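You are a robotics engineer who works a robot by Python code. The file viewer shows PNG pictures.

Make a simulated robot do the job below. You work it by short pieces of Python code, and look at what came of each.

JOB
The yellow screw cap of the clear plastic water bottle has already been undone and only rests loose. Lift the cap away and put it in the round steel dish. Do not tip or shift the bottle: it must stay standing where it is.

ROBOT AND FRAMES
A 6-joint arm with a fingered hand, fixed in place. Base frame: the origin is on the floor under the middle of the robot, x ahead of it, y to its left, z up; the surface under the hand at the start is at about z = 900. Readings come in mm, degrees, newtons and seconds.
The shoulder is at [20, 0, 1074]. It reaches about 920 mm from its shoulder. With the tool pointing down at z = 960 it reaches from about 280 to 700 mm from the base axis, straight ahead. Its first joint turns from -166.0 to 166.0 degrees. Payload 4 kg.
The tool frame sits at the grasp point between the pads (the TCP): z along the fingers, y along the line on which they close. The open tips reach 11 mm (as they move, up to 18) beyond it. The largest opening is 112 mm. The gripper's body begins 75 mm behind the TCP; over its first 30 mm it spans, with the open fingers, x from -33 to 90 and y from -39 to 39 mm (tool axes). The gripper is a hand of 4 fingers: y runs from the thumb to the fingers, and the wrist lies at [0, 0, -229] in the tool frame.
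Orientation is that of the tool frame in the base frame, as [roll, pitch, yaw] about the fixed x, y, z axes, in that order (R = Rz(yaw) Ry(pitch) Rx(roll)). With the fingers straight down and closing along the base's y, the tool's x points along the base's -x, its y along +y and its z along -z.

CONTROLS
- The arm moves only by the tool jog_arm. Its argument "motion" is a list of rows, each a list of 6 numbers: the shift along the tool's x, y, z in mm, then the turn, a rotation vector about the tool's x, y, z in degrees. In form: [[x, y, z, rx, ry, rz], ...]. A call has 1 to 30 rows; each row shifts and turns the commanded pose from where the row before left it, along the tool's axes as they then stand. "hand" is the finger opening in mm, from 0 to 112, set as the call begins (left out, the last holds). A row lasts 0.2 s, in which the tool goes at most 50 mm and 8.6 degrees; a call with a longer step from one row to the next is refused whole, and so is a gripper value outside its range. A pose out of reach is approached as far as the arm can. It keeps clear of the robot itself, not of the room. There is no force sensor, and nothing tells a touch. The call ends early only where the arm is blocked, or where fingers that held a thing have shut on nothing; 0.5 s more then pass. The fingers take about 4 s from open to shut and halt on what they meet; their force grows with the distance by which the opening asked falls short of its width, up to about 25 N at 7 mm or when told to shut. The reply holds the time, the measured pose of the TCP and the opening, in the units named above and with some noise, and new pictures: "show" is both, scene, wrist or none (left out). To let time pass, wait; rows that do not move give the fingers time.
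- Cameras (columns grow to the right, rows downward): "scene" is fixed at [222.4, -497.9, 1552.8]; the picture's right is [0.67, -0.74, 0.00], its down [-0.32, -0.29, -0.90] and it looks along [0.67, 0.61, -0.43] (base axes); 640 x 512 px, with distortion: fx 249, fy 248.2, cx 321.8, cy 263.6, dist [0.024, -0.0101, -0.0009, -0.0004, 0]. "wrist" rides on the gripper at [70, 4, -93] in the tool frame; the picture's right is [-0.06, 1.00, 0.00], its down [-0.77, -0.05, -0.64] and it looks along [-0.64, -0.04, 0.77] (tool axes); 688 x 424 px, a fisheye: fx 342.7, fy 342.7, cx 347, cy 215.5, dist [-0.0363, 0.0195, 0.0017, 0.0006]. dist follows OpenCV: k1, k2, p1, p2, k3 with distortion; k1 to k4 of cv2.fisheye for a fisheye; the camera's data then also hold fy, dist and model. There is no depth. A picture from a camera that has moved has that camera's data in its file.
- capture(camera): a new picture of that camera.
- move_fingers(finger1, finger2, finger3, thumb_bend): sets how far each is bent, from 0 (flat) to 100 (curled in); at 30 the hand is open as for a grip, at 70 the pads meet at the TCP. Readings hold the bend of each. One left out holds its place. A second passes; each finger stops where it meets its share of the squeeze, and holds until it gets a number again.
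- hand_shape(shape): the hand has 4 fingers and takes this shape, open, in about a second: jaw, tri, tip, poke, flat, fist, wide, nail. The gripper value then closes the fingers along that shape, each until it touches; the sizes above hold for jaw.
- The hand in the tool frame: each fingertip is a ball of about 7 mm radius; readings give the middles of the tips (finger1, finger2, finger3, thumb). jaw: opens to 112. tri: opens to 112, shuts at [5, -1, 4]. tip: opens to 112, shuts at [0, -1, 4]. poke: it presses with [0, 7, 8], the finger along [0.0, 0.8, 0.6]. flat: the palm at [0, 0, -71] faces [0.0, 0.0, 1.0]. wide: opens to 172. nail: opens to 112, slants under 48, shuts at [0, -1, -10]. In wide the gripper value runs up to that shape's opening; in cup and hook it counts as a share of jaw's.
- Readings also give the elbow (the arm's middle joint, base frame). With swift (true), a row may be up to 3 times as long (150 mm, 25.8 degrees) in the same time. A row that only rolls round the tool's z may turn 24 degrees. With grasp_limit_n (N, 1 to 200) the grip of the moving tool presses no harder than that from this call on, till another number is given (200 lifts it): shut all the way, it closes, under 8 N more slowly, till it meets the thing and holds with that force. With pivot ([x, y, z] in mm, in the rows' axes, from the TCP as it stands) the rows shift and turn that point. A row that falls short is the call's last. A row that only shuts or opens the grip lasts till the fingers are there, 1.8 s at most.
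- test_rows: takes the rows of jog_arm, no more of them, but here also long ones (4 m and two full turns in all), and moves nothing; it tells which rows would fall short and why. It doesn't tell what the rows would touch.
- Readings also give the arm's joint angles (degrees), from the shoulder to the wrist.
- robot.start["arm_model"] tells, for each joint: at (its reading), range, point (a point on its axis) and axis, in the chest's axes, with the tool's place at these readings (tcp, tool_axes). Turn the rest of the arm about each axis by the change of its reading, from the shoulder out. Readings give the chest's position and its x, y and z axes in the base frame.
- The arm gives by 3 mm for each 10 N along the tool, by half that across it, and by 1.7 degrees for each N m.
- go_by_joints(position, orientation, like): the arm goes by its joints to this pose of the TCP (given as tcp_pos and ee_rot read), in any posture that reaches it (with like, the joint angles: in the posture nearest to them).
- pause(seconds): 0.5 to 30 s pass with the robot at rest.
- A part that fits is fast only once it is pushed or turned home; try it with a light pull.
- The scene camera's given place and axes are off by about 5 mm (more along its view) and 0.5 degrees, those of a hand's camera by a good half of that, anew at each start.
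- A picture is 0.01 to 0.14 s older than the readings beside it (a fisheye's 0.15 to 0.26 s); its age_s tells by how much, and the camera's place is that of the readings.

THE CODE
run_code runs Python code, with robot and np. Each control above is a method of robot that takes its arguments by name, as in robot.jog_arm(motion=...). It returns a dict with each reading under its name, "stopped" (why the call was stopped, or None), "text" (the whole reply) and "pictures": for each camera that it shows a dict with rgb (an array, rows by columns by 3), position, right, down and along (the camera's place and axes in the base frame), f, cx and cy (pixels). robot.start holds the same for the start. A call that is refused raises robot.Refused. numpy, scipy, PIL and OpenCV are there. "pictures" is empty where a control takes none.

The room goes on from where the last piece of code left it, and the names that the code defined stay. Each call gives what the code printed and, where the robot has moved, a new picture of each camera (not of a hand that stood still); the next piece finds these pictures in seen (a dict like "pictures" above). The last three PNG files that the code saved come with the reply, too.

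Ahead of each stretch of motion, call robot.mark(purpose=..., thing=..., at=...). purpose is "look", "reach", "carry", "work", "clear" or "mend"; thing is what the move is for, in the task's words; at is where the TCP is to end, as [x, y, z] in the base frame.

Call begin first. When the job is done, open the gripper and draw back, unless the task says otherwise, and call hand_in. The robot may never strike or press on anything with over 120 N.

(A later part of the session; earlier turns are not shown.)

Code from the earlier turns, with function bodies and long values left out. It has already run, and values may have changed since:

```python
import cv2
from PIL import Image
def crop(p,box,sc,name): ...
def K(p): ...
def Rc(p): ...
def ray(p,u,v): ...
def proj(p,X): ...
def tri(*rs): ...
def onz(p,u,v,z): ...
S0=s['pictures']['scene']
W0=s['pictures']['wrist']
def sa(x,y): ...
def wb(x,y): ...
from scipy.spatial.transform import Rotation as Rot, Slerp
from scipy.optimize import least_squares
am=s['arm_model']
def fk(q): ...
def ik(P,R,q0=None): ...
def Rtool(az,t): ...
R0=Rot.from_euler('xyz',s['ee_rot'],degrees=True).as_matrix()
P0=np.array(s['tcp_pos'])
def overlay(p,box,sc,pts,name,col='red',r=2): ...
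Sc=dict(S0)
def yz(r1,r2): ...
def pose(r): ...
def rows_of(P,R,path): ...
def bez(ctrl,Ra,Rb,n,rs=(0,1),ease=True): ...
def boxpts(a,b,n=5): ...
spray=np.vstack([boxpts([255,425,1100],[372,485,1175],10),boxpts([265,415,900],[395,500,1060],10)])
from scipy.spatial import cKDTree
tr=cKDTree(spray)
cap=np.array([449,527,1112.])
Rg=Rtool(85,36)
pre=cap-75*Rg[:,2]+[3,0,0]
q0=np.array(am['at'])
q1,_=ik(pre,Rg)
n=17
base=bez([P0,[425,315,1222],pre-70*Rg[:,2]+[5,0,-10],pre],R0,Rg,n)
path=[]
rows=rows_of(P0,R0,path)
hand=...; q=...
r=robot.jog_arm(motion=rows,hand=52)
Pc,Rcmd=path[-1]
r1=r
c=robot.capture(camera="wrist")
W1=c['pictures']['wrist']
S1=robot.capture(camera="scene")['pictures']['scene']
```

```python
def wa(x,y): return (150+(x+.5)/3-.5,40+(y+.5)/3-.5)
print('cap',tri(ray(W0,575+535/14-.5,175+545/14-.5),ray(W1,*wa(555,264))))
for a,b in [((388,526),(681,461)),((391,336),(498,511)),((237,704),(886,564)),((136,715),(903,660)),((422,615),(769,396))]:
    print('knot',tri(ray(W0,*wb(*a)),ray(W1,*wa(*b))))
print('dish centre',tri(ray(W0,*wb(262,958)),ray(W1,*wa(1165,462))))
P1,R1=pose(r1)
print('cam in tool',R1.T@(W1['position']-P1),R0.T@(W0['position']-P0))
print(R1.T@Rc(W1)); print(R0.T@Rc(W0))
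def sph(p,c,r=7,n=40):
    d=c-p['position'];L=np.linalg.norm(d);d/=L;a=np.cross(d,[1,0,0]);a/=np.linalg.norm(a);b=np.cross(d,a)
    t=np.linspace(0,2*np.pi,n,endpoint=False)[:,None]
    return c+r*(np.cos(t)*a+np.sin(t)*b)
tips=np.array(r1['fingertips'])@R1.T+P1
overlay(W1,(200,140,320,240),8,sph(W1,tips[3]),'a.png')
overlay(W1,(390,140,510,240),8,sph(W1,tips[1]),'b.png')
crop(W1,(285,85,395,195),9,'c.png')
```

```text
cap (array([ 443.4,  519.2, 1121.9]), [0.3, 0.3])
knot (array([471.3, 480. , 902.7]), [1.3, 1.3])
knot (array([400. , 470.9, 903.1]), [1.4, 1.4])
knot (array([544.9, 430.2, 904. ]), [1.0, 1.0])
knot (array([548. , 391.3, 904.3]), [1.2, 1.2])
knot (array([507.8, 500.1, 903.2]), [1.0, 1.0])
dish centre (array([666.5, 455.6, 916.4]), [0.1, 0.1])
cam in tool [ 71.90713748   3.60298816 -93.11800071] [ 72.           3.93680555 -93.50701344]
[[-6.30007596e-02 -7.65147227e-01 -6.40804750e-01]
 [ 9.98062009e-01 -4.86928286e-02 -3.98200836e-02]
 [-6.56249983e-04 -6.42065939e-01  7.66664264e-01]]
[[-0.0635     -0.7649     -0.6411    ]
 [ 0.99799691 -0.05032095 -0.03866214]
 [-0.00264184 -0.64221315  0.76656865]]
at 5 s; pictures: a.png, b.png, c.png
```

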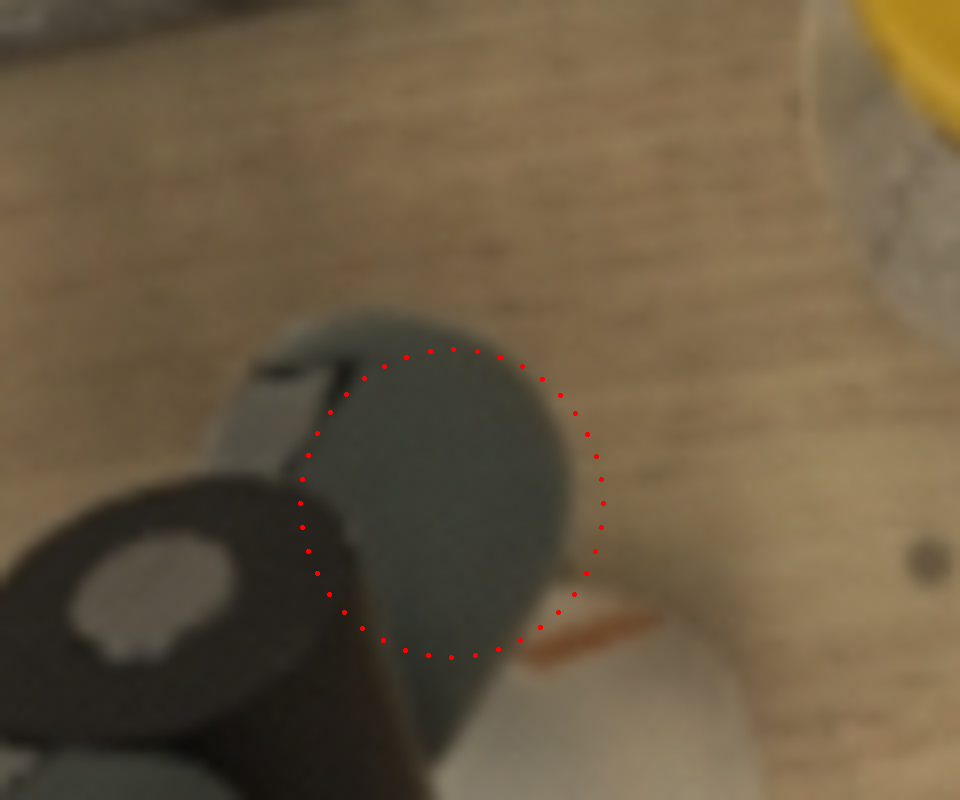

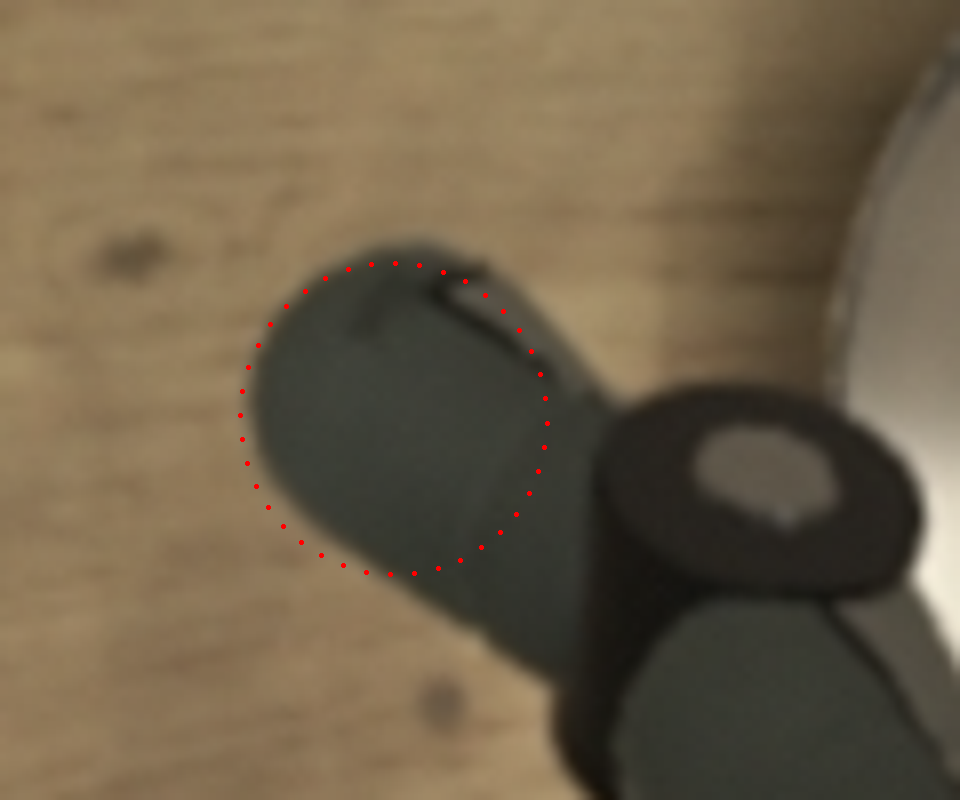

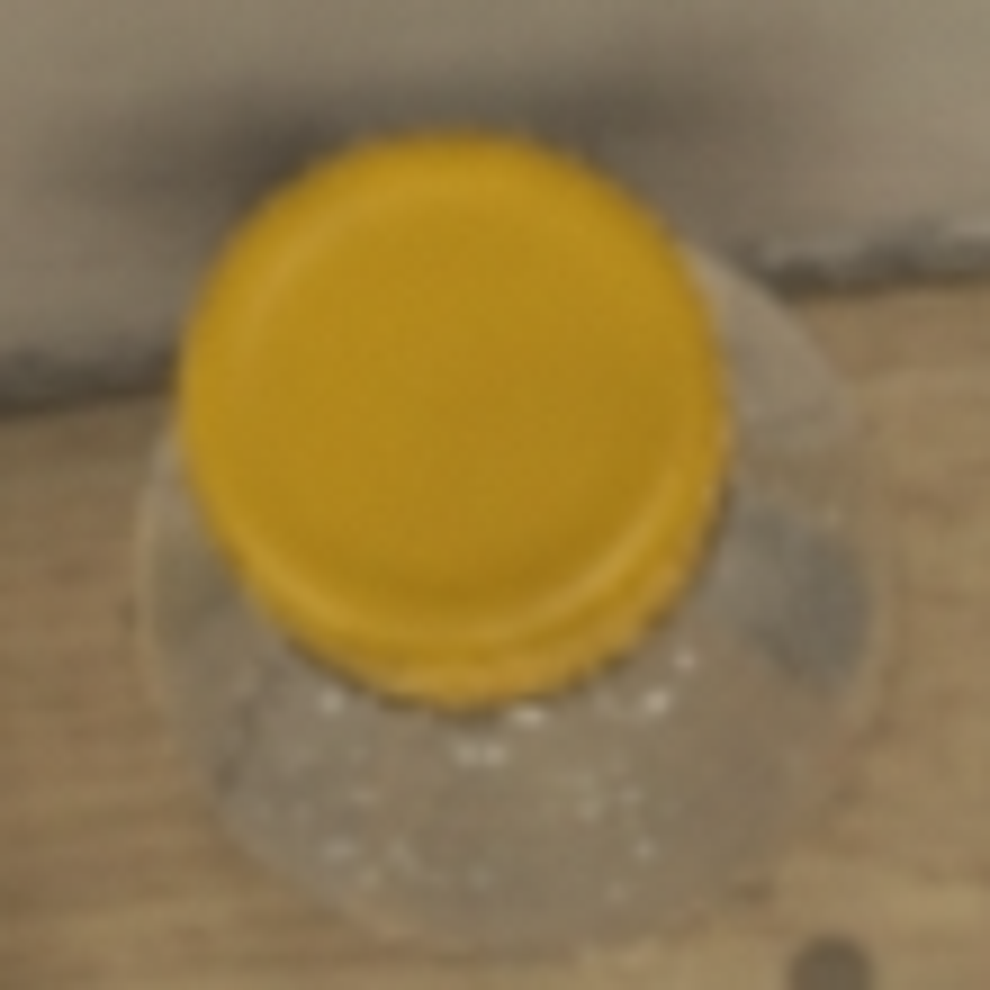

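```python
def ortho(p,z=903,x0=230,x1=900,y0=60,y1=575,res=1.):
    xs=np.arange(x0,x1,res);ys=np.arange(y1,y0,-res);X,Y=np.meshgrid(xs,ys)
    uv=proj(p,np.c_[X.ravel(),Y.ravel(),np.full(X.size,z)]).astype(np.float32).reshape(*X.shape,2)
    return cv2.remap(p['rgb'],uv[...,0],uv[...,1],cv2.INTER_CUBIC),X,Y
O0,X,Y=ortho(W0);O1,_,_=ortho(W1)
Image.fromarray(np.hstack([O0,O1])).save('a.png')
def hp(im):
    g=cv2.cvtColor(im,cv2.COLOR_RGB2GRAY).astype(np.float32);return cv2.GaussianBlur(g,(0,0),1.2)-cv2.GaussianBlur(g,(0,0),6)
def wood(im):
    h=cv2.cvtColor(cv2.GaussianBlur(im,(0,0),4),cv2.COLOR_RGB2HSV);return (h[...,0]>12)&(h[...,0]<24)&(h[...,1]>60)&(h[...,1]<130)&(h[...,2]>100)
g0,g1=hp(O0),hp(O1);m=wood(O0)&wood(O1);obs=[];h=16
for i in range(25,X.shape[0]-25,14):
    for j in range(25,X.shape[1]-25,14):
        if not m[i-h-5:i+h+6,j-h-5:j+h+6].all(): continue
        c=cv2.matchTemplate(g1[i-h-6:i+h+7,j-h-6:j+h+7],g0[i-h:i+h+1,j-h:j+h+1],cv2.TM_CCOEFF_NORMED)
        a,b=np.unravel_index(c.argmax(),c.shape)
        if c.max()<.75 or min(a,b)<1 or max(a,b)>11: continue
        cx_=2*c[a,b]-c[a,b-1]-c[a,b+1]
        if cx_<.03: continue
        dx=b-6+(c[a,b+1]-c[a,b-1])/2/cx_;dy=a-6+(c[a+1,b]-c[a-1,b])/2/(2*c[a,b]-c[a-1,b]-c[a+1,b])
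        obs.append((proj(W0,[X[i,j],Y[i,j],903])[0],proj(W1,[X[i,j]+dx,Y[i,j]-dy,903])[0],X[i,j],Y[i,j],dx,-dy))
print(len(obs))
for o in obs[::3]: print(np.round(o[2:],1),tri(ray(W0,*o[0]),ray(W1,*o[1])))
def circ(c,r,n=48):
    t=np.linspace(0,2*np.pi,n,endpoint=False);return np.array(c)+r*np.c_[np.cos(t),np.sin(t),0*t]
c=np.array([443.4,519.2,1121.9])
pts=np.vstack([circ(c-[0,0,1],15.2),circ(c-[0,0,14],15.2)])
overlay(W0,(575,175,635,235),14,pts,'b.png');overlay(W1,(285,85,395,195),9,pts,'c.png')
```

```text
193
[465.  480.   -1.7   1.2] (array([464.1, 480.5, 903.3]), [1.0, 1.0])
[423.  466.   -2.2   1.8] (array([421.9, 466.9, 903.3]), [1.4, 1.4])
[465.  466.   -1.8   1.6] (array([464.1, 466.8, 903. ]), [1.2, 1.2])
[409.  452.   -2.    2.2] (array([408.1, 453.2, 902.6]), [1.5, 1.5])
[451.  452.   -1.8   1.7] (array([450.1, 452.8, 903. ]), [1.2, 1.2])
[493.  452.   -2.2   1.3] (array([491.7, 452.5, 903.6]), [1.2, 1.2])
[437.  438.   -1.9   1.7] (array([436. , 438.8, 903. ]), [1.3, 1.3])
[479.  438.   -2.2   1.6] (array([477.8, 438.8, 903.2]), [1.4, 1.4])
[437.  424.   -2.    1.7] (array([436. , 424.9, 903. ]), [1.3, 1.3])
[479.  424.   -2.2   1.6] (array([477.8, 424.7, 903.2]), [1.3, 1.3])
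[521.  424.   -2.6   1.2] (array([519.3, 424.4, 904. ]), [1.3, 1.3])
[423.  410.   -2.3   2. ] (array([421.9, 411. , 903. ]), [1.5, 1.5])
[465.  410.   -2.4   1.6] (array([463.7, 410.7, 903.4]), [1.4, 1.4])
[507.  410.   -2.6   1.3] (array([505.4, 410.5, 903.9]), [1.3, 1.3])
[395.  396.   -2.4   2. ] (array([393.8, 397. , 903.3]), [1.5, 1.5])
[437.  396.   -2.4   1.9] (array([435.7, 396.9, 903.3]), [1.5, 1.5])
[479.  396.   -2.8   1.3] (array([477.3, 396.6, 904.1]), [1.4, 1.4])
[521.  396.   -2.7   1.1] (array([519.2, 396.5, 904.1]), [1.3, 1.3])
[353.  382.   -2.9   2.3] (array([351.6, 383.2, 903.4]), [1.8, 1.8])
[395.  382.   -3.    1.9] (array([393.4, 382.9, 903.9]), [1.7, 1.7])
[437.  382.   -2.7   1.6] (array([435.5, 382.8, 903.9]), [1.5, 1.5])
[479.  382.   -2.9   1.3] (array([477.2, 382.6, 904.2]), [1.5, 1.5])
[521.  382.   -3.    1.2] (array([519. , 382.5, 904.3]), [1.4, 1.4])
[325.  368.   -3.5   2.3] (array([323.4, 369.2, 904. ]), [2.1, 2.1])
[367. 368.  -3.   2.] (array([365.5, 369. , 903.8]), [1.8, 1.8])
[409.  368.   -3.1   1.8] (array([407.4, 368.9, 904. ]), [1.7, 1.7])
[451.  368.   -2.7   1.4] (array([449.4, 368.7, 904. ]), [1.4, 1.4])
[493.  368.   -3.    1.3] (array([491. , 368.6, 904.3]), [1.5, 1.5])
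[535.  368.   -3.1   1.2] (array([532.8, 368.5, 904.4]), [1.5, 1.5])
[381.  354.   -3.2   1.9] (array([379.4, 355. , 904.1]), [1.8, 1.8])
[423.  354.   -2.9   1.8] (array([421.4, 354.9, 903.8]), [1.6, 1.6])
[465.  354.   -3.1   1.3] (array([463. , 354.7, 904.5]), [1.5, 1.5])
[507.  354.   -3.1   1.3] (array([504.9, 354.6, 904.4]), [1.5, 1.5])
[563.  354.   -3.4   1. ] (array([560.3, 354.5, 904.8]), [1.5, 1.5])
[409.  340.   -3.    1.9] (array([407.4, 341. , 903.9]), [1.7, 1.7])
[451.  340.   -2.7   1.6] (array([449.4, 340.8, 903.8]), [1.5, 1.5])
[493.  340.   -3.2   1.4] (array([490.9, 340.7, 904.4]), [1.6, 1.6])
[535.  340.   -3.4   1.3] (array([532.6, 340.7, 904.4]), [1.6, 1.6])
[325.  326.   -3.8   2.3] (array([323.2, 327.3, 904.3]), [2.2, 2.2])
[409.  326.   -3.3   1.8] (array([407.2, 327. , 904.2]), [1.8, 1.8])
[451.  326.   -2.7   1.7] (array([449.4, 326.9, 903.7]), [1.5, 1.5])
[493.  326.   -3.3   1.4] (array([490.8, 326.8, 904.5]), [1.6, 1.6])
[535.  326.   -3.6   1.2] (array([532.3, 326.7, 904.8]), [1.6, 1.6])
[339.  312.   -3.7   2.2] (array([337.2, 313.3, 904.4]), [2.1, 2.1])
[409.  312.   -3.3   1.8] (array([407.2, 313.1, 904.3]), [1.8, 1.8])
[451.  312.   -3.    1.9] (array([449.3, 313. , 903.8]), [1.6, 1.6])
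[493.  312.   -3.4   1.4] (array([490.7, 312.9, 904.6]), [1.6, 1.6])
[535.  312.   -3.5   1.1] (array([532.4, 312.8, 904.8]), [1.5, 1.5])
[437.  298.   -3.3   1.6] (array([435. , 299. , 904.5]), [1.7, 1.7])
[479.  298.   -3.9   1.4] (array([476.4, 299. , 905.1]), [1.8, 1.8])
[521.  298.   -3.2   1.2] (array([518.7, 298.8, 904.6]), [1.5, 1.5])
[423.  284.   -3.2   1.5] (array([421.1, 285. , 904.6]), [1.6, 1.6])
[493.  284.   -3.9   1.4] (array([490.2, 285.1, 905.2]), [1.8, 1.8])
[535.  284.   -3.9   1.1] (array([532. , 285. , 905.2]), [1.6, 1.6])
[451.  270.   -3.6   1.7] (array([448.8, 271.2, 904.7]), [1.8, 1.8])
[535.  270.   -3.5   1.2] (array([532.4, 271. , 904.8]), [1.5, 1.5])
[465.  256.   -3.7   1.6] (array([462.6, 257.2, 904.9]), [1.8, 1.8])
[507.  256.   -3.7   1.4] (array([504.3, 257.2, 905. ]), [1.7, 1.7])
[437.  242.   -3.8   1.6] (array([434.6, 243.4, 905.1]), [1.8, 1.8])
[479.  242.   -3.8   1.5] (array([476.4, 243.3, 905.1]), [1.7, 1.7])
[521.  242.   -3.6   1.4] (array([518.3, 243.2, 905. ]), [1.6, 1.6])
[451.  228.   -4.    1.6] (array([448.4, 229.5, 905.3]), [1.8, 1.8])
[493.  228.   -4.3   1.5] (array([489.9, 229.5, 905.6]), [1.9, 1.9])
[493.  214.   -4.2   1.6] (array([490. , 215.6, 905.4]), [1.9, 1.9])
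[759.  172.   -5.    1.2] (array([753.9, 173.7, 905.5]), [1.5, 1.5])
at 5 s; pictures: a.png, b.png, c.png
```

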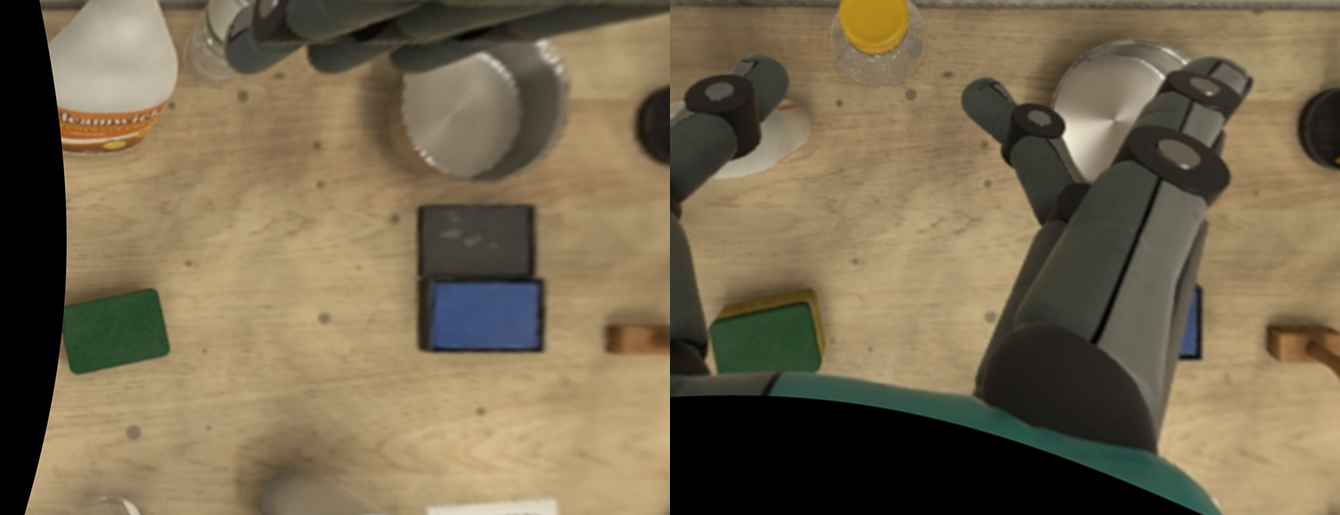

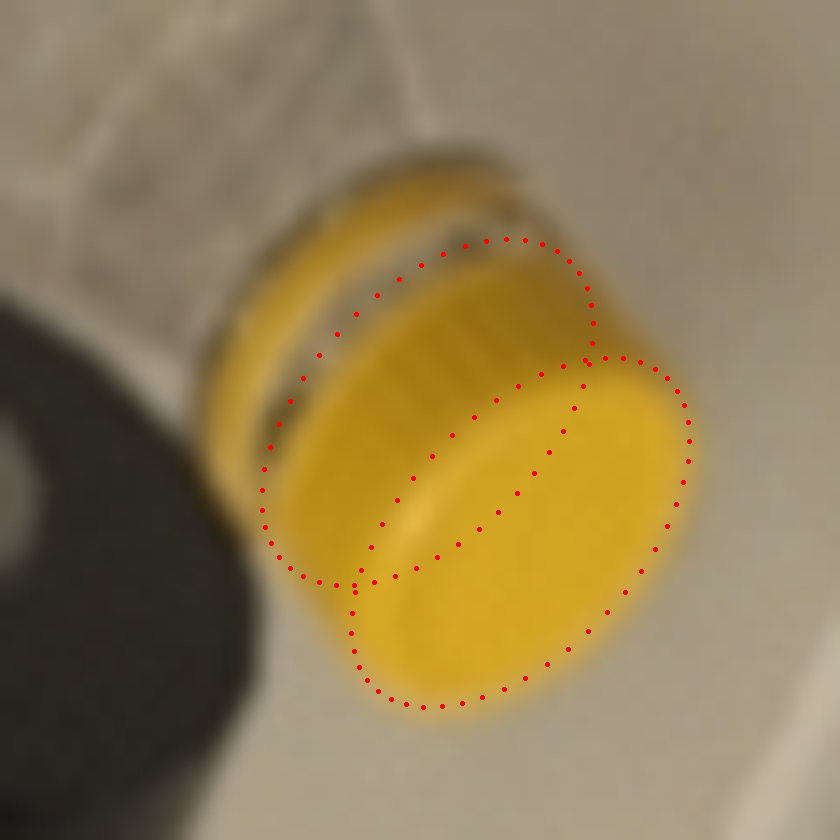

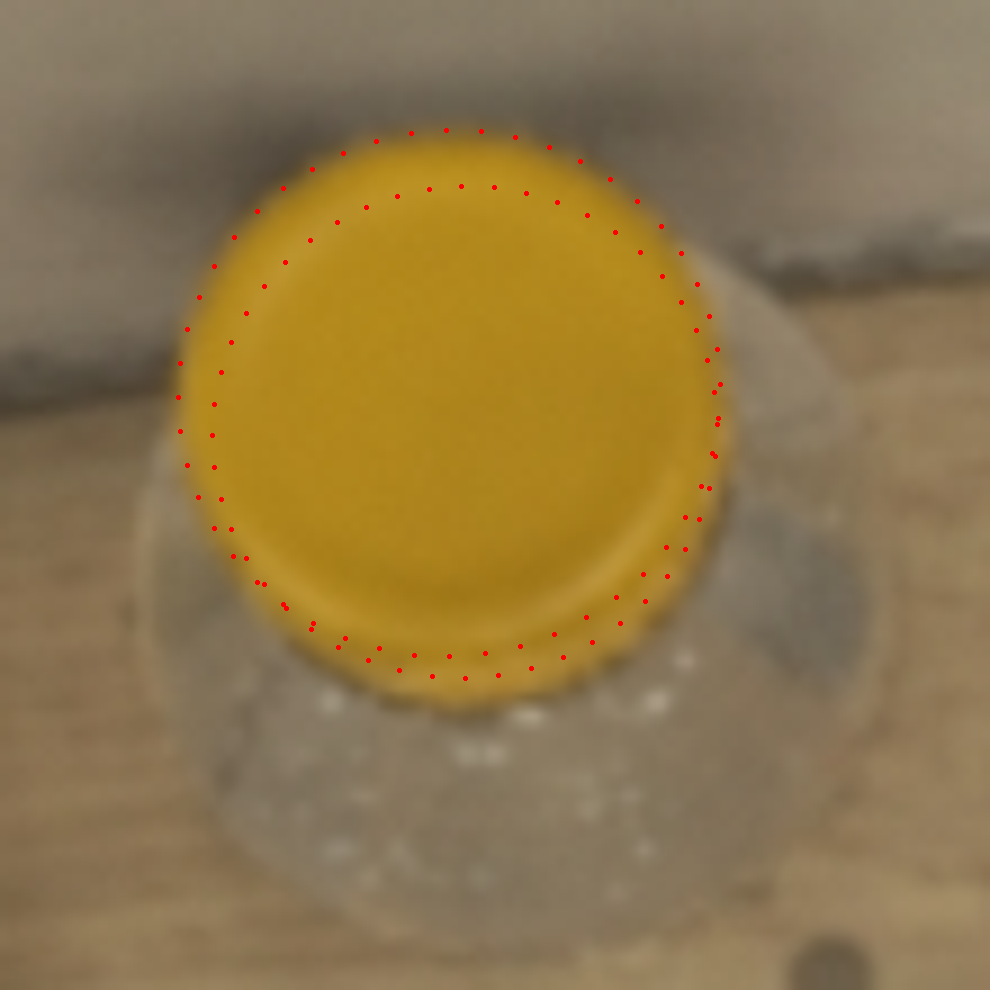

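```python
def corr(p,x,e=None):
    q=dict(p);R=Rc(p);R2=R@Rot.from_rotvec(np.radians(x[3:6])).as_matrix();pos=p['position']+R@x[:3]
    if e is not None:
        R2=Rot.from_rotvec(np.radians(e[3:])).as_matrix()@R2;pos=pos+e[:3]
    q['position']=pos;q['right'],q['down'],q['along']=R2.T;return q
def camrays(p,uv): return np.array([Rc(p).T@ray(p,*a)[1] for a in uv])
d0=camrays(W0,[o[0] for o in obs]);d1=camrays(W1,[o[1] for o in obs])
def hit(p,d,z):
    D=d@Rc(p).T;return p['position']+D*((z-p['position'][2])/D[:,2])[:,None]
capuv0=np.array([575+538/14-.5,175+550/14-.5]);capuv1=np.array([285+452/9-.5,85+391/9-.5])
tipuv=proj(W1,tips[[3,1]])+np.array([[-2.5,-1],[-0.3,-1.]])
def res(x,ztab=None):
    A=corr(W0,x,x[10:16]);B=corr(W1,x,x[16:22]);c=x[7:10]
    r=[(hit(A,d0,x[6])-hit(B,d1,x[6]))[:,:2].ravel()/0.6,(proj(A,c)[0]-capuv0)/.4,(proj(B,c)[0]-capuv1)/.4,
       (proj(corr(W1,x),tips[[3,1]])-tipuv).ravel()/1.8,x[:3]/[2,2,3],x[3:6]/.3,x[10:13]/.3,x[13:16]/.07,x[16:19]/.3,x[19:22]/.07]
    if ztab: r.append([(x[6]-ztab)/.3])
    return np.concatenate(r)
for zt in (900,None):
    f=least_squares(res,np.r_[np.zeros(6),903,443,519,1122,np.zeros(12)],args=(zt,))
    sd=np.sqrt(np.diag(np.linalg.inv(f.jac.T@f.jac)))
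    print(zt,f.cost,f.x.round(2),sd[:10].round(2))
xc=f.x.copy()
```

```text
900 44.948786091487705 [ 2.50000e-01 -7.00000e-02  1.43000e+00  5.00000e-02  2.10000e-01
 -3.10000e-01  9.00100e+02  4.44220e+02  5.19050e+02  1.12072e+03
 -1.30000e-01 -6.00000e-02 -2.00000e-02  7.00000e-02  3.00000e-02
 -2.20000e-01  1.30000e-01  6.00000e-02 -8.00000e-02 -2.00000e-02
 -9.00000e-02  2.30000e-01] [0.46 0.4  1.11 0.07 0.08 0.15 0.3  0.56 0.57 0.81]
None 42.726720603720565 [ 4.1000e-01  3.1000e-01  3.4000e-01  1.0000e-02  1.5000e-01 -1.0000e-01
  9.0395e+02  4.4421e+02  5.1825e+02  1.1229e+03 -4.0000e-02  5.0000e-02
 -4.0000e-02  8.0000e-02  5.0000e-02 -2.0000e-01  4.0000e-02 -5.0000e-02
  4.0000e-02 -5.0000e-02 -7.0000e-02  2.2000e-01] [0.47 0.44 1.23 0.08 0.09 0.18 1.85 0.56 0.68 1.32]
at 5 s; pictures: none, as the robot has not moved
```

```python
capmid=np.array([444.2,518.7,1115.6])
G=capmid-Rg@np.array([0,-1,3.5])
near=G+np.array([0,0,6])-10*Rg[:,2]
path=bez([Pc,near],Rcmd,Rg,6)
rows=rows_of(Pc,Rcmd,path);print(G,near,rows)
r2=robot.jog_arm(motion=rows,hand=42);print(r2['text'])
Pc,Rcmd=path[-1]
import time;time.sleep(.4)
W2=robot.capture(camera="wrist")['pictures']['wrist'];S2=robot.capture(camera="scene")['pictures']['scene']
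c=np.array([444.2,518.25,1122.9])
P2,R2=pose(r2);tips2=np.array(r2['fingertips'])@R2.T+P2
W2c=corr(W2,xc,xc[16:22])
overlay(W2c,(230,90,470,250),5,np.vstack([circ(c-[0,0,1],15.1),sph(W2c,tips2[1]),sph(W2c,tips2[3])]),'a.png')
crop(S2,(130,240,210,320),11,'b.png')
```

```text
[ 445.01689369  516.56342433 1118.43155948] [ 444.50460508  510.70793881 1132.52172942] [[-0.177, -0.672, 5.386, 0.0, 0.0, 0.0], [-0.284, -1.075, 8.618, 0.0, 0.0, 0.0], [-0.337, -1.277, 10.233, 0.0, 0.0, 0.0], [-0.337, -1.277, 10.233, 0.0, 0.0, 0.0], [-0.284, -1.075, 8.618, 0.0, 0.0, 0.0], [-0.177, -0.672, 5.386, 0.0, 0.0, 0.0]]
t: 6.5
tcp_pos: [442.0, 510.9, 1133.1]
ee_rot: [179.9, -36.0, 84.9]
width: 41.2
shape: tip
bend: [3.0, 55.0, 3.0, 55.0]
fingertips: [[19.1, 86.3, -9.5], [-0.7, 28.0, 3.9], [-18.3, 85.9, -9.5], [0.2, -29.2, 2.4]]
joint angles: [-37.9, 38.2, 0.0, 66.7, -35.8, 42.7, 75.0]
elbow: [230.6, 166.4, 1358.3]
joints allow a turn about the tool's z of: [90.0, -240.0]
chest position: [0.8, 0.3, 1074.0]
chest axes: [[1.0, 0.0, 0.0], [0.0, 1.0, 0.0], [0.0, 0.0, 1.0]]
at 6 s; pictures: scene, wrist, a.png, b.png
```

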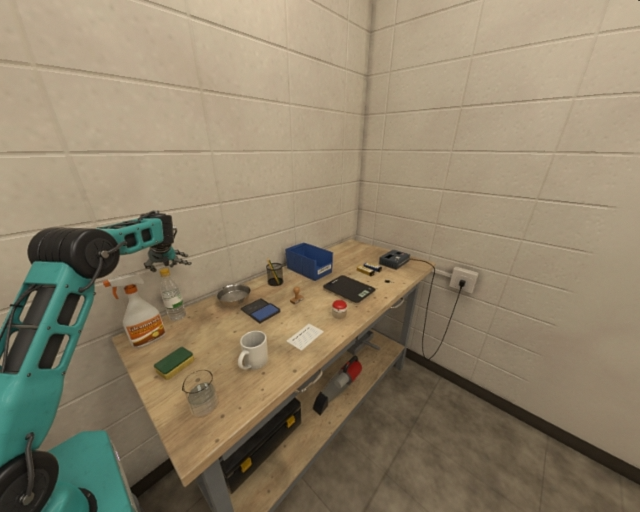

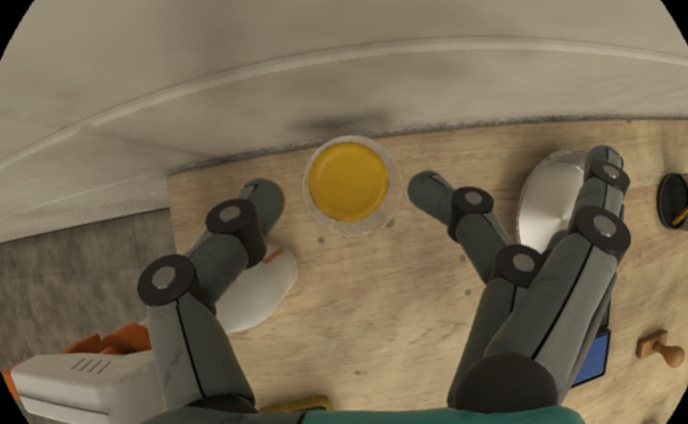

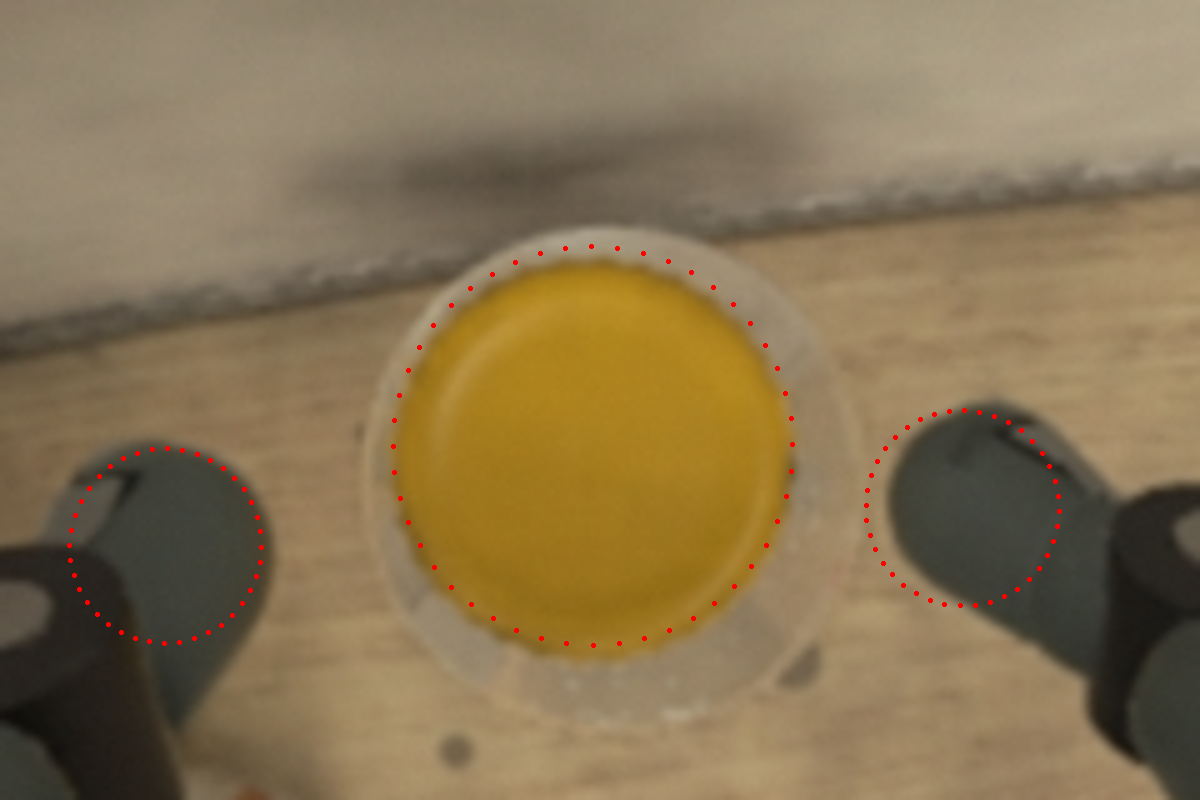

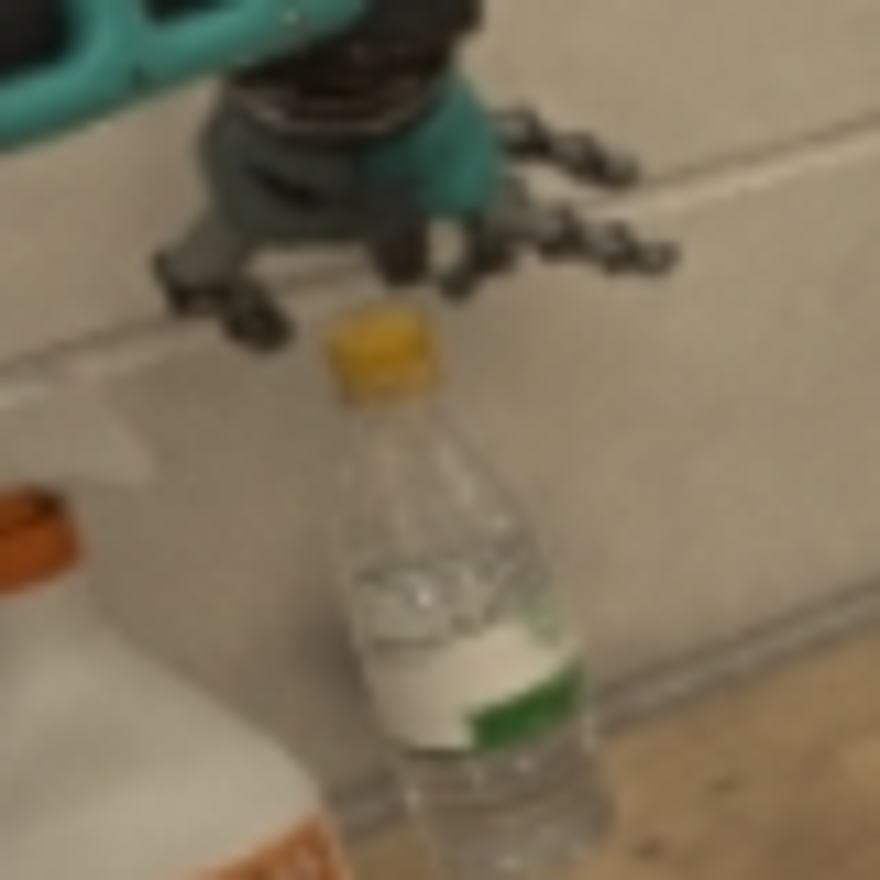

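```python
from scipy.ndimage import map_coordinates
def edge(p,c0,r0,angs):
    im=p['rgb'].astype(float);B=im[...,2]/(im[...,0]+1);out=[]
    for a in np.radians(angs):
        rr=np.arange(r0-7,r0+7,.1);u=c0[0]+rr*np.cos(a);v=c0[1]+rr*np.sin(a)
        b=map_coordinates(im[...,2],[v,u],order=1);th=(b[:20].mean()+b[-25:].mean())/2
        i=np.argmax(b>th);out.append([u[i],v[i]])
    return np.array(out)
e1=edge(W1,capuv1,30,np.arange(160,350,5));e2=edge(W2,(348.4,181.4),40,np.arange(0,360,5))
W1c=corr(W1,xc);W2c=corr(W2,xc)
def f2(x):
    a=hit(W1c,camrays(W1,e1),x[0]);b=hit(W2c,camrays(W2,e2),x[0])
    return np.r_[np.linalg.norm(a[:,:2]-x[2:4],axis=1)-x[1],np.linalg.norm(b[:,:2]-x[4:6],axis=1)-x[1]]
g=least_squares(f2,[1121,15,444,518,444,518]);print(g.x.round(2),g.fun.std())
for z in (1119,1121,1123):
    b=hit(W2c,camrays(W2,e2),z);print(z,b.mean(0).round(2),np.linalg.norm(b-b.mean(0),axis=1).mean().round(2))
print('tri 0-2',tri(ray(corr(W0,xc),*capuv0),ray(W2c,*e2.mean(0))),'tri 1-2',tri(ray(W1c,*capuv1),ray(W2c,*e2.mean(0))))
tm=tips2[[1,3]].mean(0);print('tips mid read',tm,'seen',onz(W2c,230+580/5-.4,90+522/5-.4,tm[2]))
print(W2['position'],seen['wrist']['position'],P2+R2@[72,3.8,-93.3])
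```

```text
[1135.94   13.54  444.56  516.48  444.17  516.99] 0.16163309786107194
1119 [ 443.84  517.57 1119.  ] 15.53
1121 [ 443.89  517.5  1121.  ] 15.29
1123 [ 443.94  517.43 1123.  ] 15.06
tri 0-2 (array([ 442.9,  518.1, 1123.7]), [1.3, 1.3]) tri 1-2 (array([ 444.3,  517.2, 1127.7]), [0.3, 0.3])
tips mid read [ 441.55451739  512.596198   1130.40380684] seen [ 442.6  512.8 1130.4]
[ 446.7  513.4 1251. ] [ 446.7  513.4 1251. ] [ 445.92544488  513.96824205 1250.90707438]
at 6 s; pictures: none, as the robot has not moved
```

```python
d=np.array([1.3,4.8,-14.6])
path=bez([P2,P2+d],R2,R2,3)
r3=robot.jog_arm(motion=rows_of(P2,R2,path));print(r3['text'])
time.sleep(.3)
W3=robot.capture(camera="wrist")['pictures']['wrist'];S3=robot.capture(camera="scene")['pictures']['scene']
P3,R3=pose(r3);tips3=np.array(r3['fingertips'])@R3.T+P3;print(tips3)
W3c=corr(W3,xc)
e3=edge(W3,(346,193),45,np.arange(0,360,5));b=hit(W3c,camrays(W3,e3),1121);print(b.mean(0),np.linalg.norm(b-b.mean(0),axis=1).mean())
overlay(W3c,(230,110,470,270),5,np.vstack([circ([443.9,517.5,1121],15.3),sph(W3c,tips3[1]),sph(W3c,tips3[3])]),'a.png')
crop(S3,(130,240,210,320),11,'b.png')
```

```text
t: 7.5
tcp_pos: [445.5, 516.0, 1118.3]
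ee_rot: [-180.0, -36.0, 84.8]
width: 41.2
shape: tip
bend: [3.0, 55.0, 3.0, 55.0]
fingertips: [[19.1, 86.3, -9.5], [-0.7, 28.0, 3.9], [-18.3, 85.9, -9.5], [0.2, -29.2, 2.4]]
joint angles: [-38.3, 39.3, 0.0, 67.5, -34.5, 41.1, 73.8]
elbow: [237.2, 169.1, 1350.4]
joints allow a turn about the tool's z of: [90.0, -240.0]
chest position: [0.8, 0.3, 1074.0]
chest axes: [[1.0, 0.0, 0.0], [0.0, 1.0, 0.0], [0.0, 0.0, 1.0]]
[[ 532.33920989  518.00605918 1137.21235977]
 [ 473.54119958  515.18123461 1114.73338405]
 [ 529.1985648   487.90960334 1115.22919133]
 [ 416.56269421  520.21248761 1116.47591626]]
[ 444.15178302  518.22291519 1121.        ] 15.140553109632245
at 8 s; pictures: scene, wrist, a.png, b.png
```

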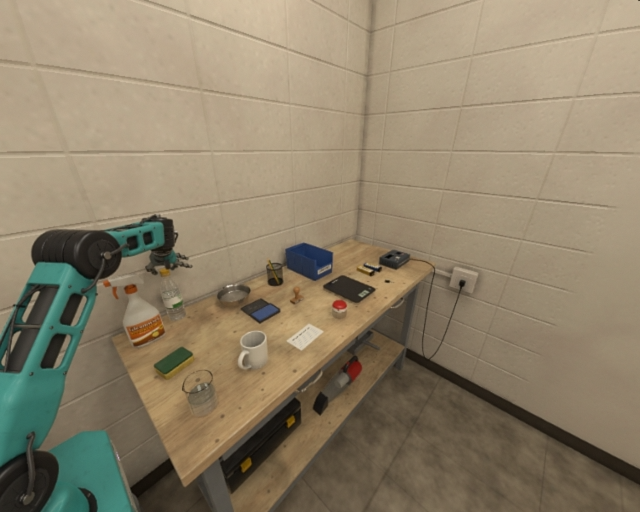

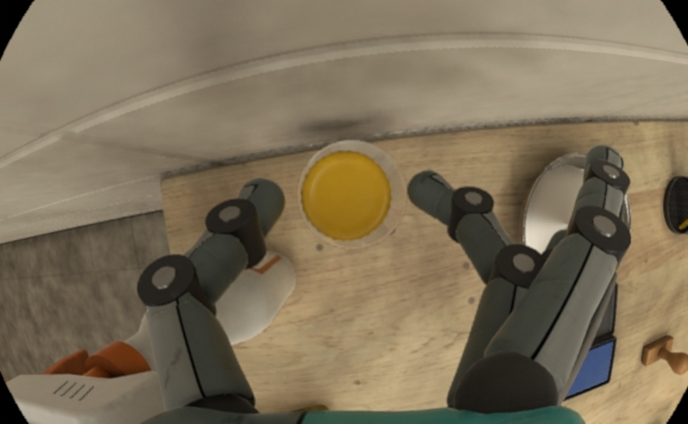

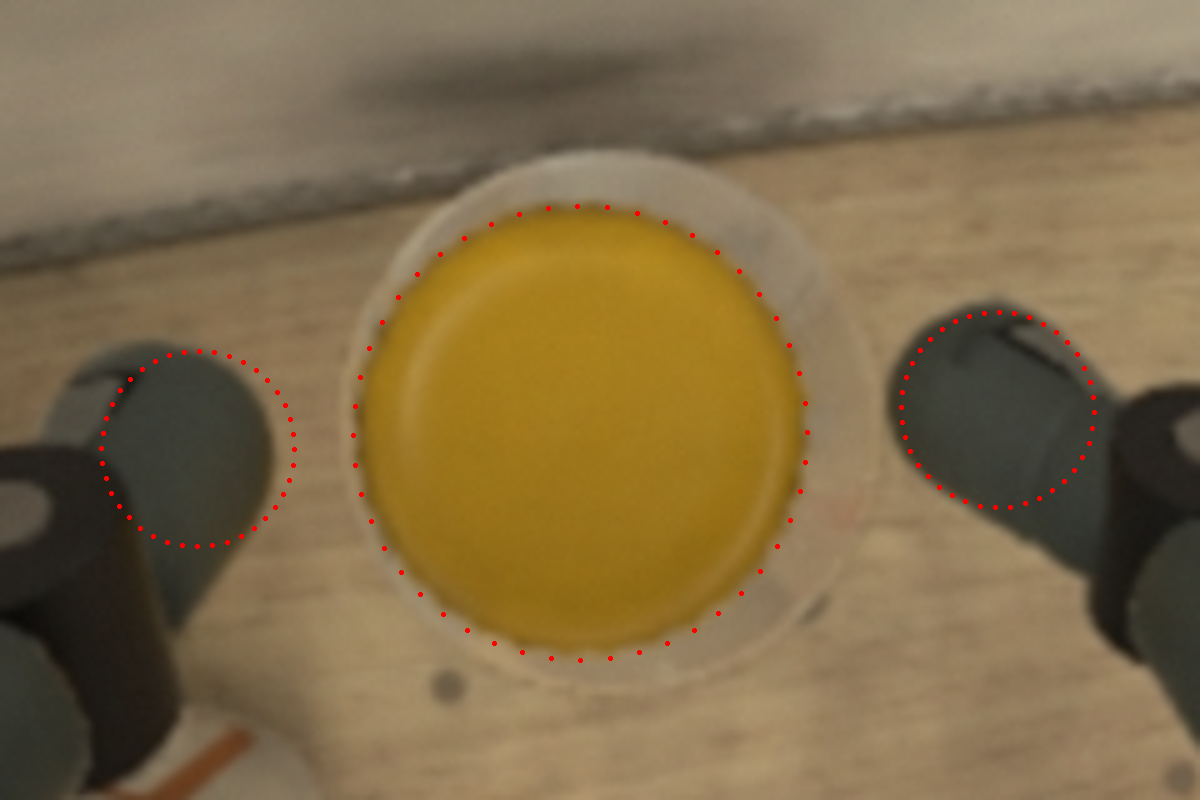

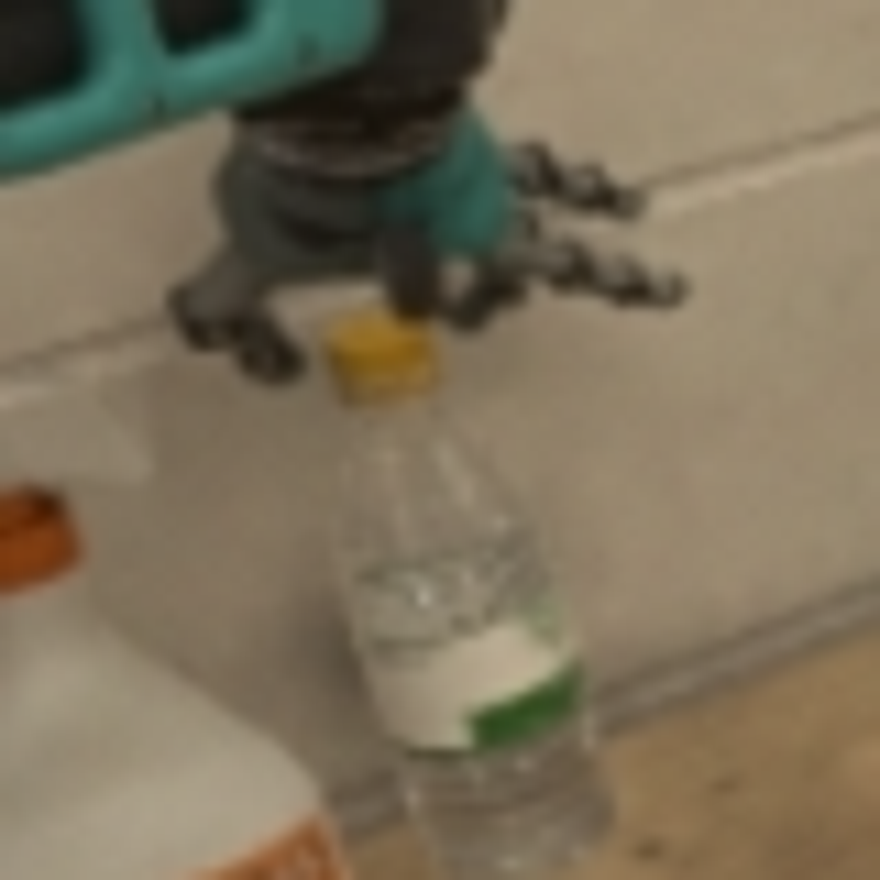

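```python
def avg(cam,n=8):
    ps=[robot.capture(camera=cam)['pictures'][cam] for _ in range(n)];q=dict(ps[0]);q['rgb']=np.mean([p['rgb'] for p in ps],0).round().astype(np.uint8);return q
S3=avg('scene',4)
im=S3['rgb'].astype(float)
yel=np.clip((im[...,0]-im[...,2])/(im[...,0]+1)-.25,0,None)
print(np.round(yel[265:280,157:173]*10).astype(int))
print(im[262:278,149:177,0].astype(int))
print('cap top/mid',proj(S3,[[444,518,1122],[444,518,1115.5],[444,518,1109]]),'tips',proj(S3,tips3-[1,0,0]))
Sx=dict(S3);Sx['cx']+=0.7;Sx['cy']-=0.9
overlay(Sx,(140,250,196,290),20,np.vstack([circ([444,518,1121],15.2),circ([444,518,1109],15.2),circ([444,518,1102],15.2)]+[sph(S3,t-[1,0,0]) for t in tips3]),'a.png')
```

```text
[[0 0 0 0 0 0 0 0 0 1 1 1 1 0 0 0]
 [0 0 0 0 0 0 0 0 1 2 1 2 1 0 0 0]
 [0 0 0 0 0 1 1 1 2 3 3 2 2 1 0 1]
 [0 0 1 1 2 2 2 2 3 5 5 4 2 1 1 1]
 [0 1 1 2 3 4 4 4 4 5 4 4 2 1 1 2]
 [0 1 2 3 4 5 5 5 5 5 5 4 2 1 1 0]
 [0 1 2 4 5 5 5 5 5 6 6 5 3 1 0 0]
 [1 1 2 4 5 6 6 6 6 6 6 5 3 1 1 0]
 [1 0 1 4 5 5 5 5 5 5 4 4 3 2 1 1]
 [0 0 1 2 4 4 4 4 4 4 4 3 3 1 1 0]
 [0 0 1 2 3 3 3 3 3 3 3 2 2 1 1 0]
 [0 0 0 1 2 2 2 2 2 2 2 1 1 1 0 0]
 [0 0 0 1 1 1 1 1 1 1 1 1 1 0 0 0]
 [0 0 0 0 0 0 1 1 1 1 1 0 1 0 0 0]
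 [0 0 0 0 0 0 0 0 0 1 1 0 0 0 0 0]]
[[109  82  62  56  54  54  54  50  41  35  34  37  42  40  41  47  43  42
   40  40  42  48  49  47  48  54  70  85]
 [ 90  74  67  59  54  54  54  52  50  49  48  46  44  41  45  52  46  43
   42  41  46  65  78  71  53  53  69  75]
 [ 79  76  72  65  58  54  53  51  51  50  51  52  49  47  51  58  52  44
   43  42  52  87 111 102  66  49  56  60]
 [ 78  76  73  66  58  56  62  66  69  72  79  85  88  90  91  81  57  43
   43  42  52  86 108 100  64  45  45  53]
 [ 80  76  72  64  59  76  98 108 114 120 126 129 132 138 138 116  68  43
   42  42  51  81  97  72  48  36  36  45]
 [ 78  74  69  62  68  97 120 128 132 136 140 141 141 142 133 118  81  49
   43  43  46  63  67  50  42  43  59  74]
 [ 70  62  54  54  63  83 115 135 135 134 133 132 134 137 138 136 108  68
   54  54  64  60  50  46  47  70 102 115]
 [ 57  48  35  41  48  59  93 126 126 123 130 136 142 142 145 146 135 111
  101  97 106  93  67  56  66 102 127 131]
 [ 62  55  40  44  48  47  66 102 120 121 128 140 146 146 147 150 149 142
  134 126 128 120 105  99 107 122 130 130]
 [ 68  70  62  52  49  45  42  69  99 115 114 121 139 145 147 147 145 138
  130 124 128 130 125 125 127 128 129 130]
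 [118 111  78  45  49  56  38  43  72 105 106 100 115 124 132 134 134 132
  128 126 127 129 128 128 130 130 130 130]
 [120 117  96  60  55  57  44  48  72 106 108  97 106 117 126 131 132 132
  134 137 128 130 129 128 128 129 130 130]
 [117 118 114  97  82  68  63  73  95 110 112 103 102 114 124 131 132 131
  134 133 124 126 130 129 128 130 130 132]
 [117 116 118 116 112 105 102 108 114 115 115 106  98 110 118 118 122 125
  129 127 126 130 131 131 132 132 134 136]
 [118 117 118 119 120 120 119 119 117 117 117 112 100 106 114 117 122 130
  135 132 129 132 132 134 135 139 140 141]
 [119 119 120 120 121 121 121 120 118 120 120 120 117 119 124 125 129 132
  134 133 126 130 136 137 140 142 143 143]]
cap top/mid [[162.69922636 270.44912609]
 [163.1706822  271.97122713]
 [163.63915702 273.48432953]] tips [[185.9116283  259.7809293 ]
 [171.6736281  269.88007712]
 [189.54438238 267.1846864 ]
 [154.40429656 274.13570549]]
at 8 s; pictures: a.png
```

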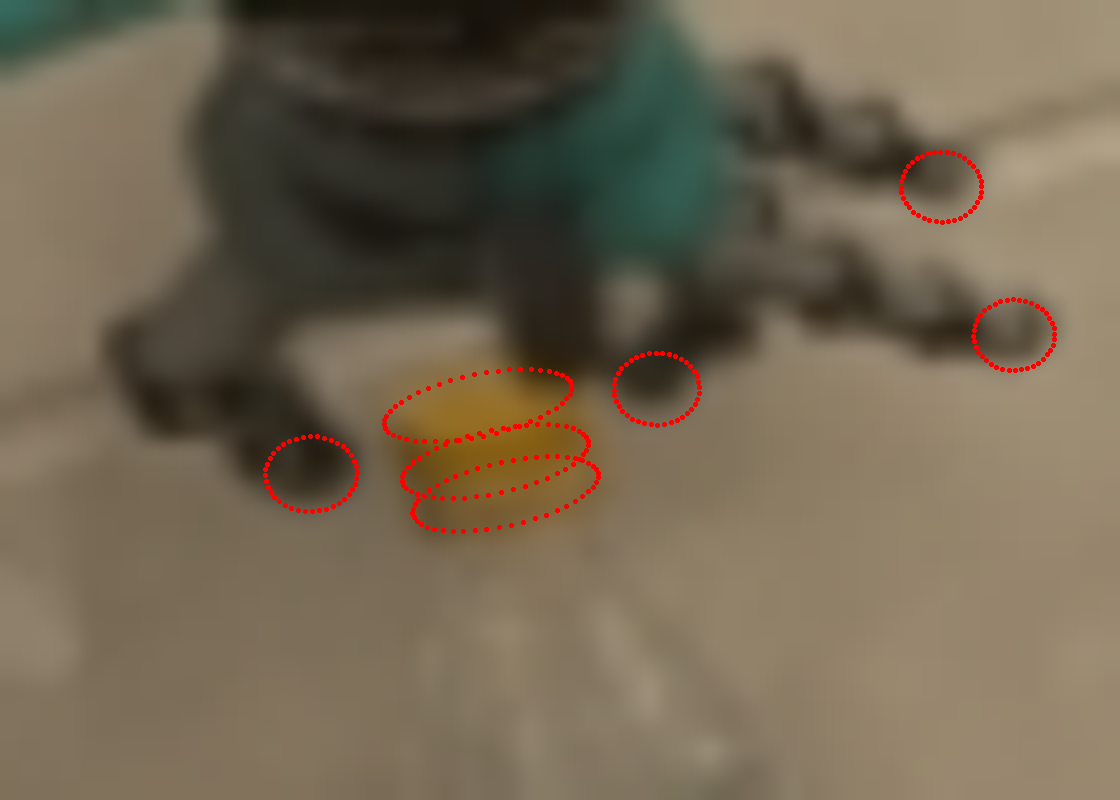

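```python
rows=rows_of(P3,R3,[(P3+[0,0,-1.5],R3)])+[[0]*6]*2
r4=robot.jog_arm(motion=rows,hand=0,grasp_limit_n=5);print(r4['text'])
time.sleep(.3)
W4=robot.capture(camera="wrist")['pictures']['wrist'];S4=robot.capture(camera="scene")['pictures']['scene']
crop(W4,(230,110,470,270),5,'a.png');crop(S4,(130,240,210,330),10,'b.png')
```

```text
t: 8.6
tcp_pos: [444.1, 515.5, 1118.0]
ee_rot: [179.9, -36.0, 84.9]
width: 27.7
shape: tip
bend: [3.0, 60.0, 3.0, 60.0]
fingertips: [[19.1, 85.5, -9.3], [0.0, 20.0, 4.6], [-18.3, 85.9, -9.5], [-0.1, -22.5, 2.9]]
joint angles: [-38.3, 39.3, 0.0, 67.7, -34.4, 41.0, 73.6]
elbow: [234.1, 168.6, 1351.0]
joints allow a turn about the tool's z of: [90.0, -240.0]
chest position: [0.8, 0.3, 1074.0]
chest axes: [[1.0, 0.0, 0.0], [0.0, 1.0, 0.0], [0.0, 0.0, 1.0]]
at 9 s; pictures: scene, wrist, a.png, b.png
```

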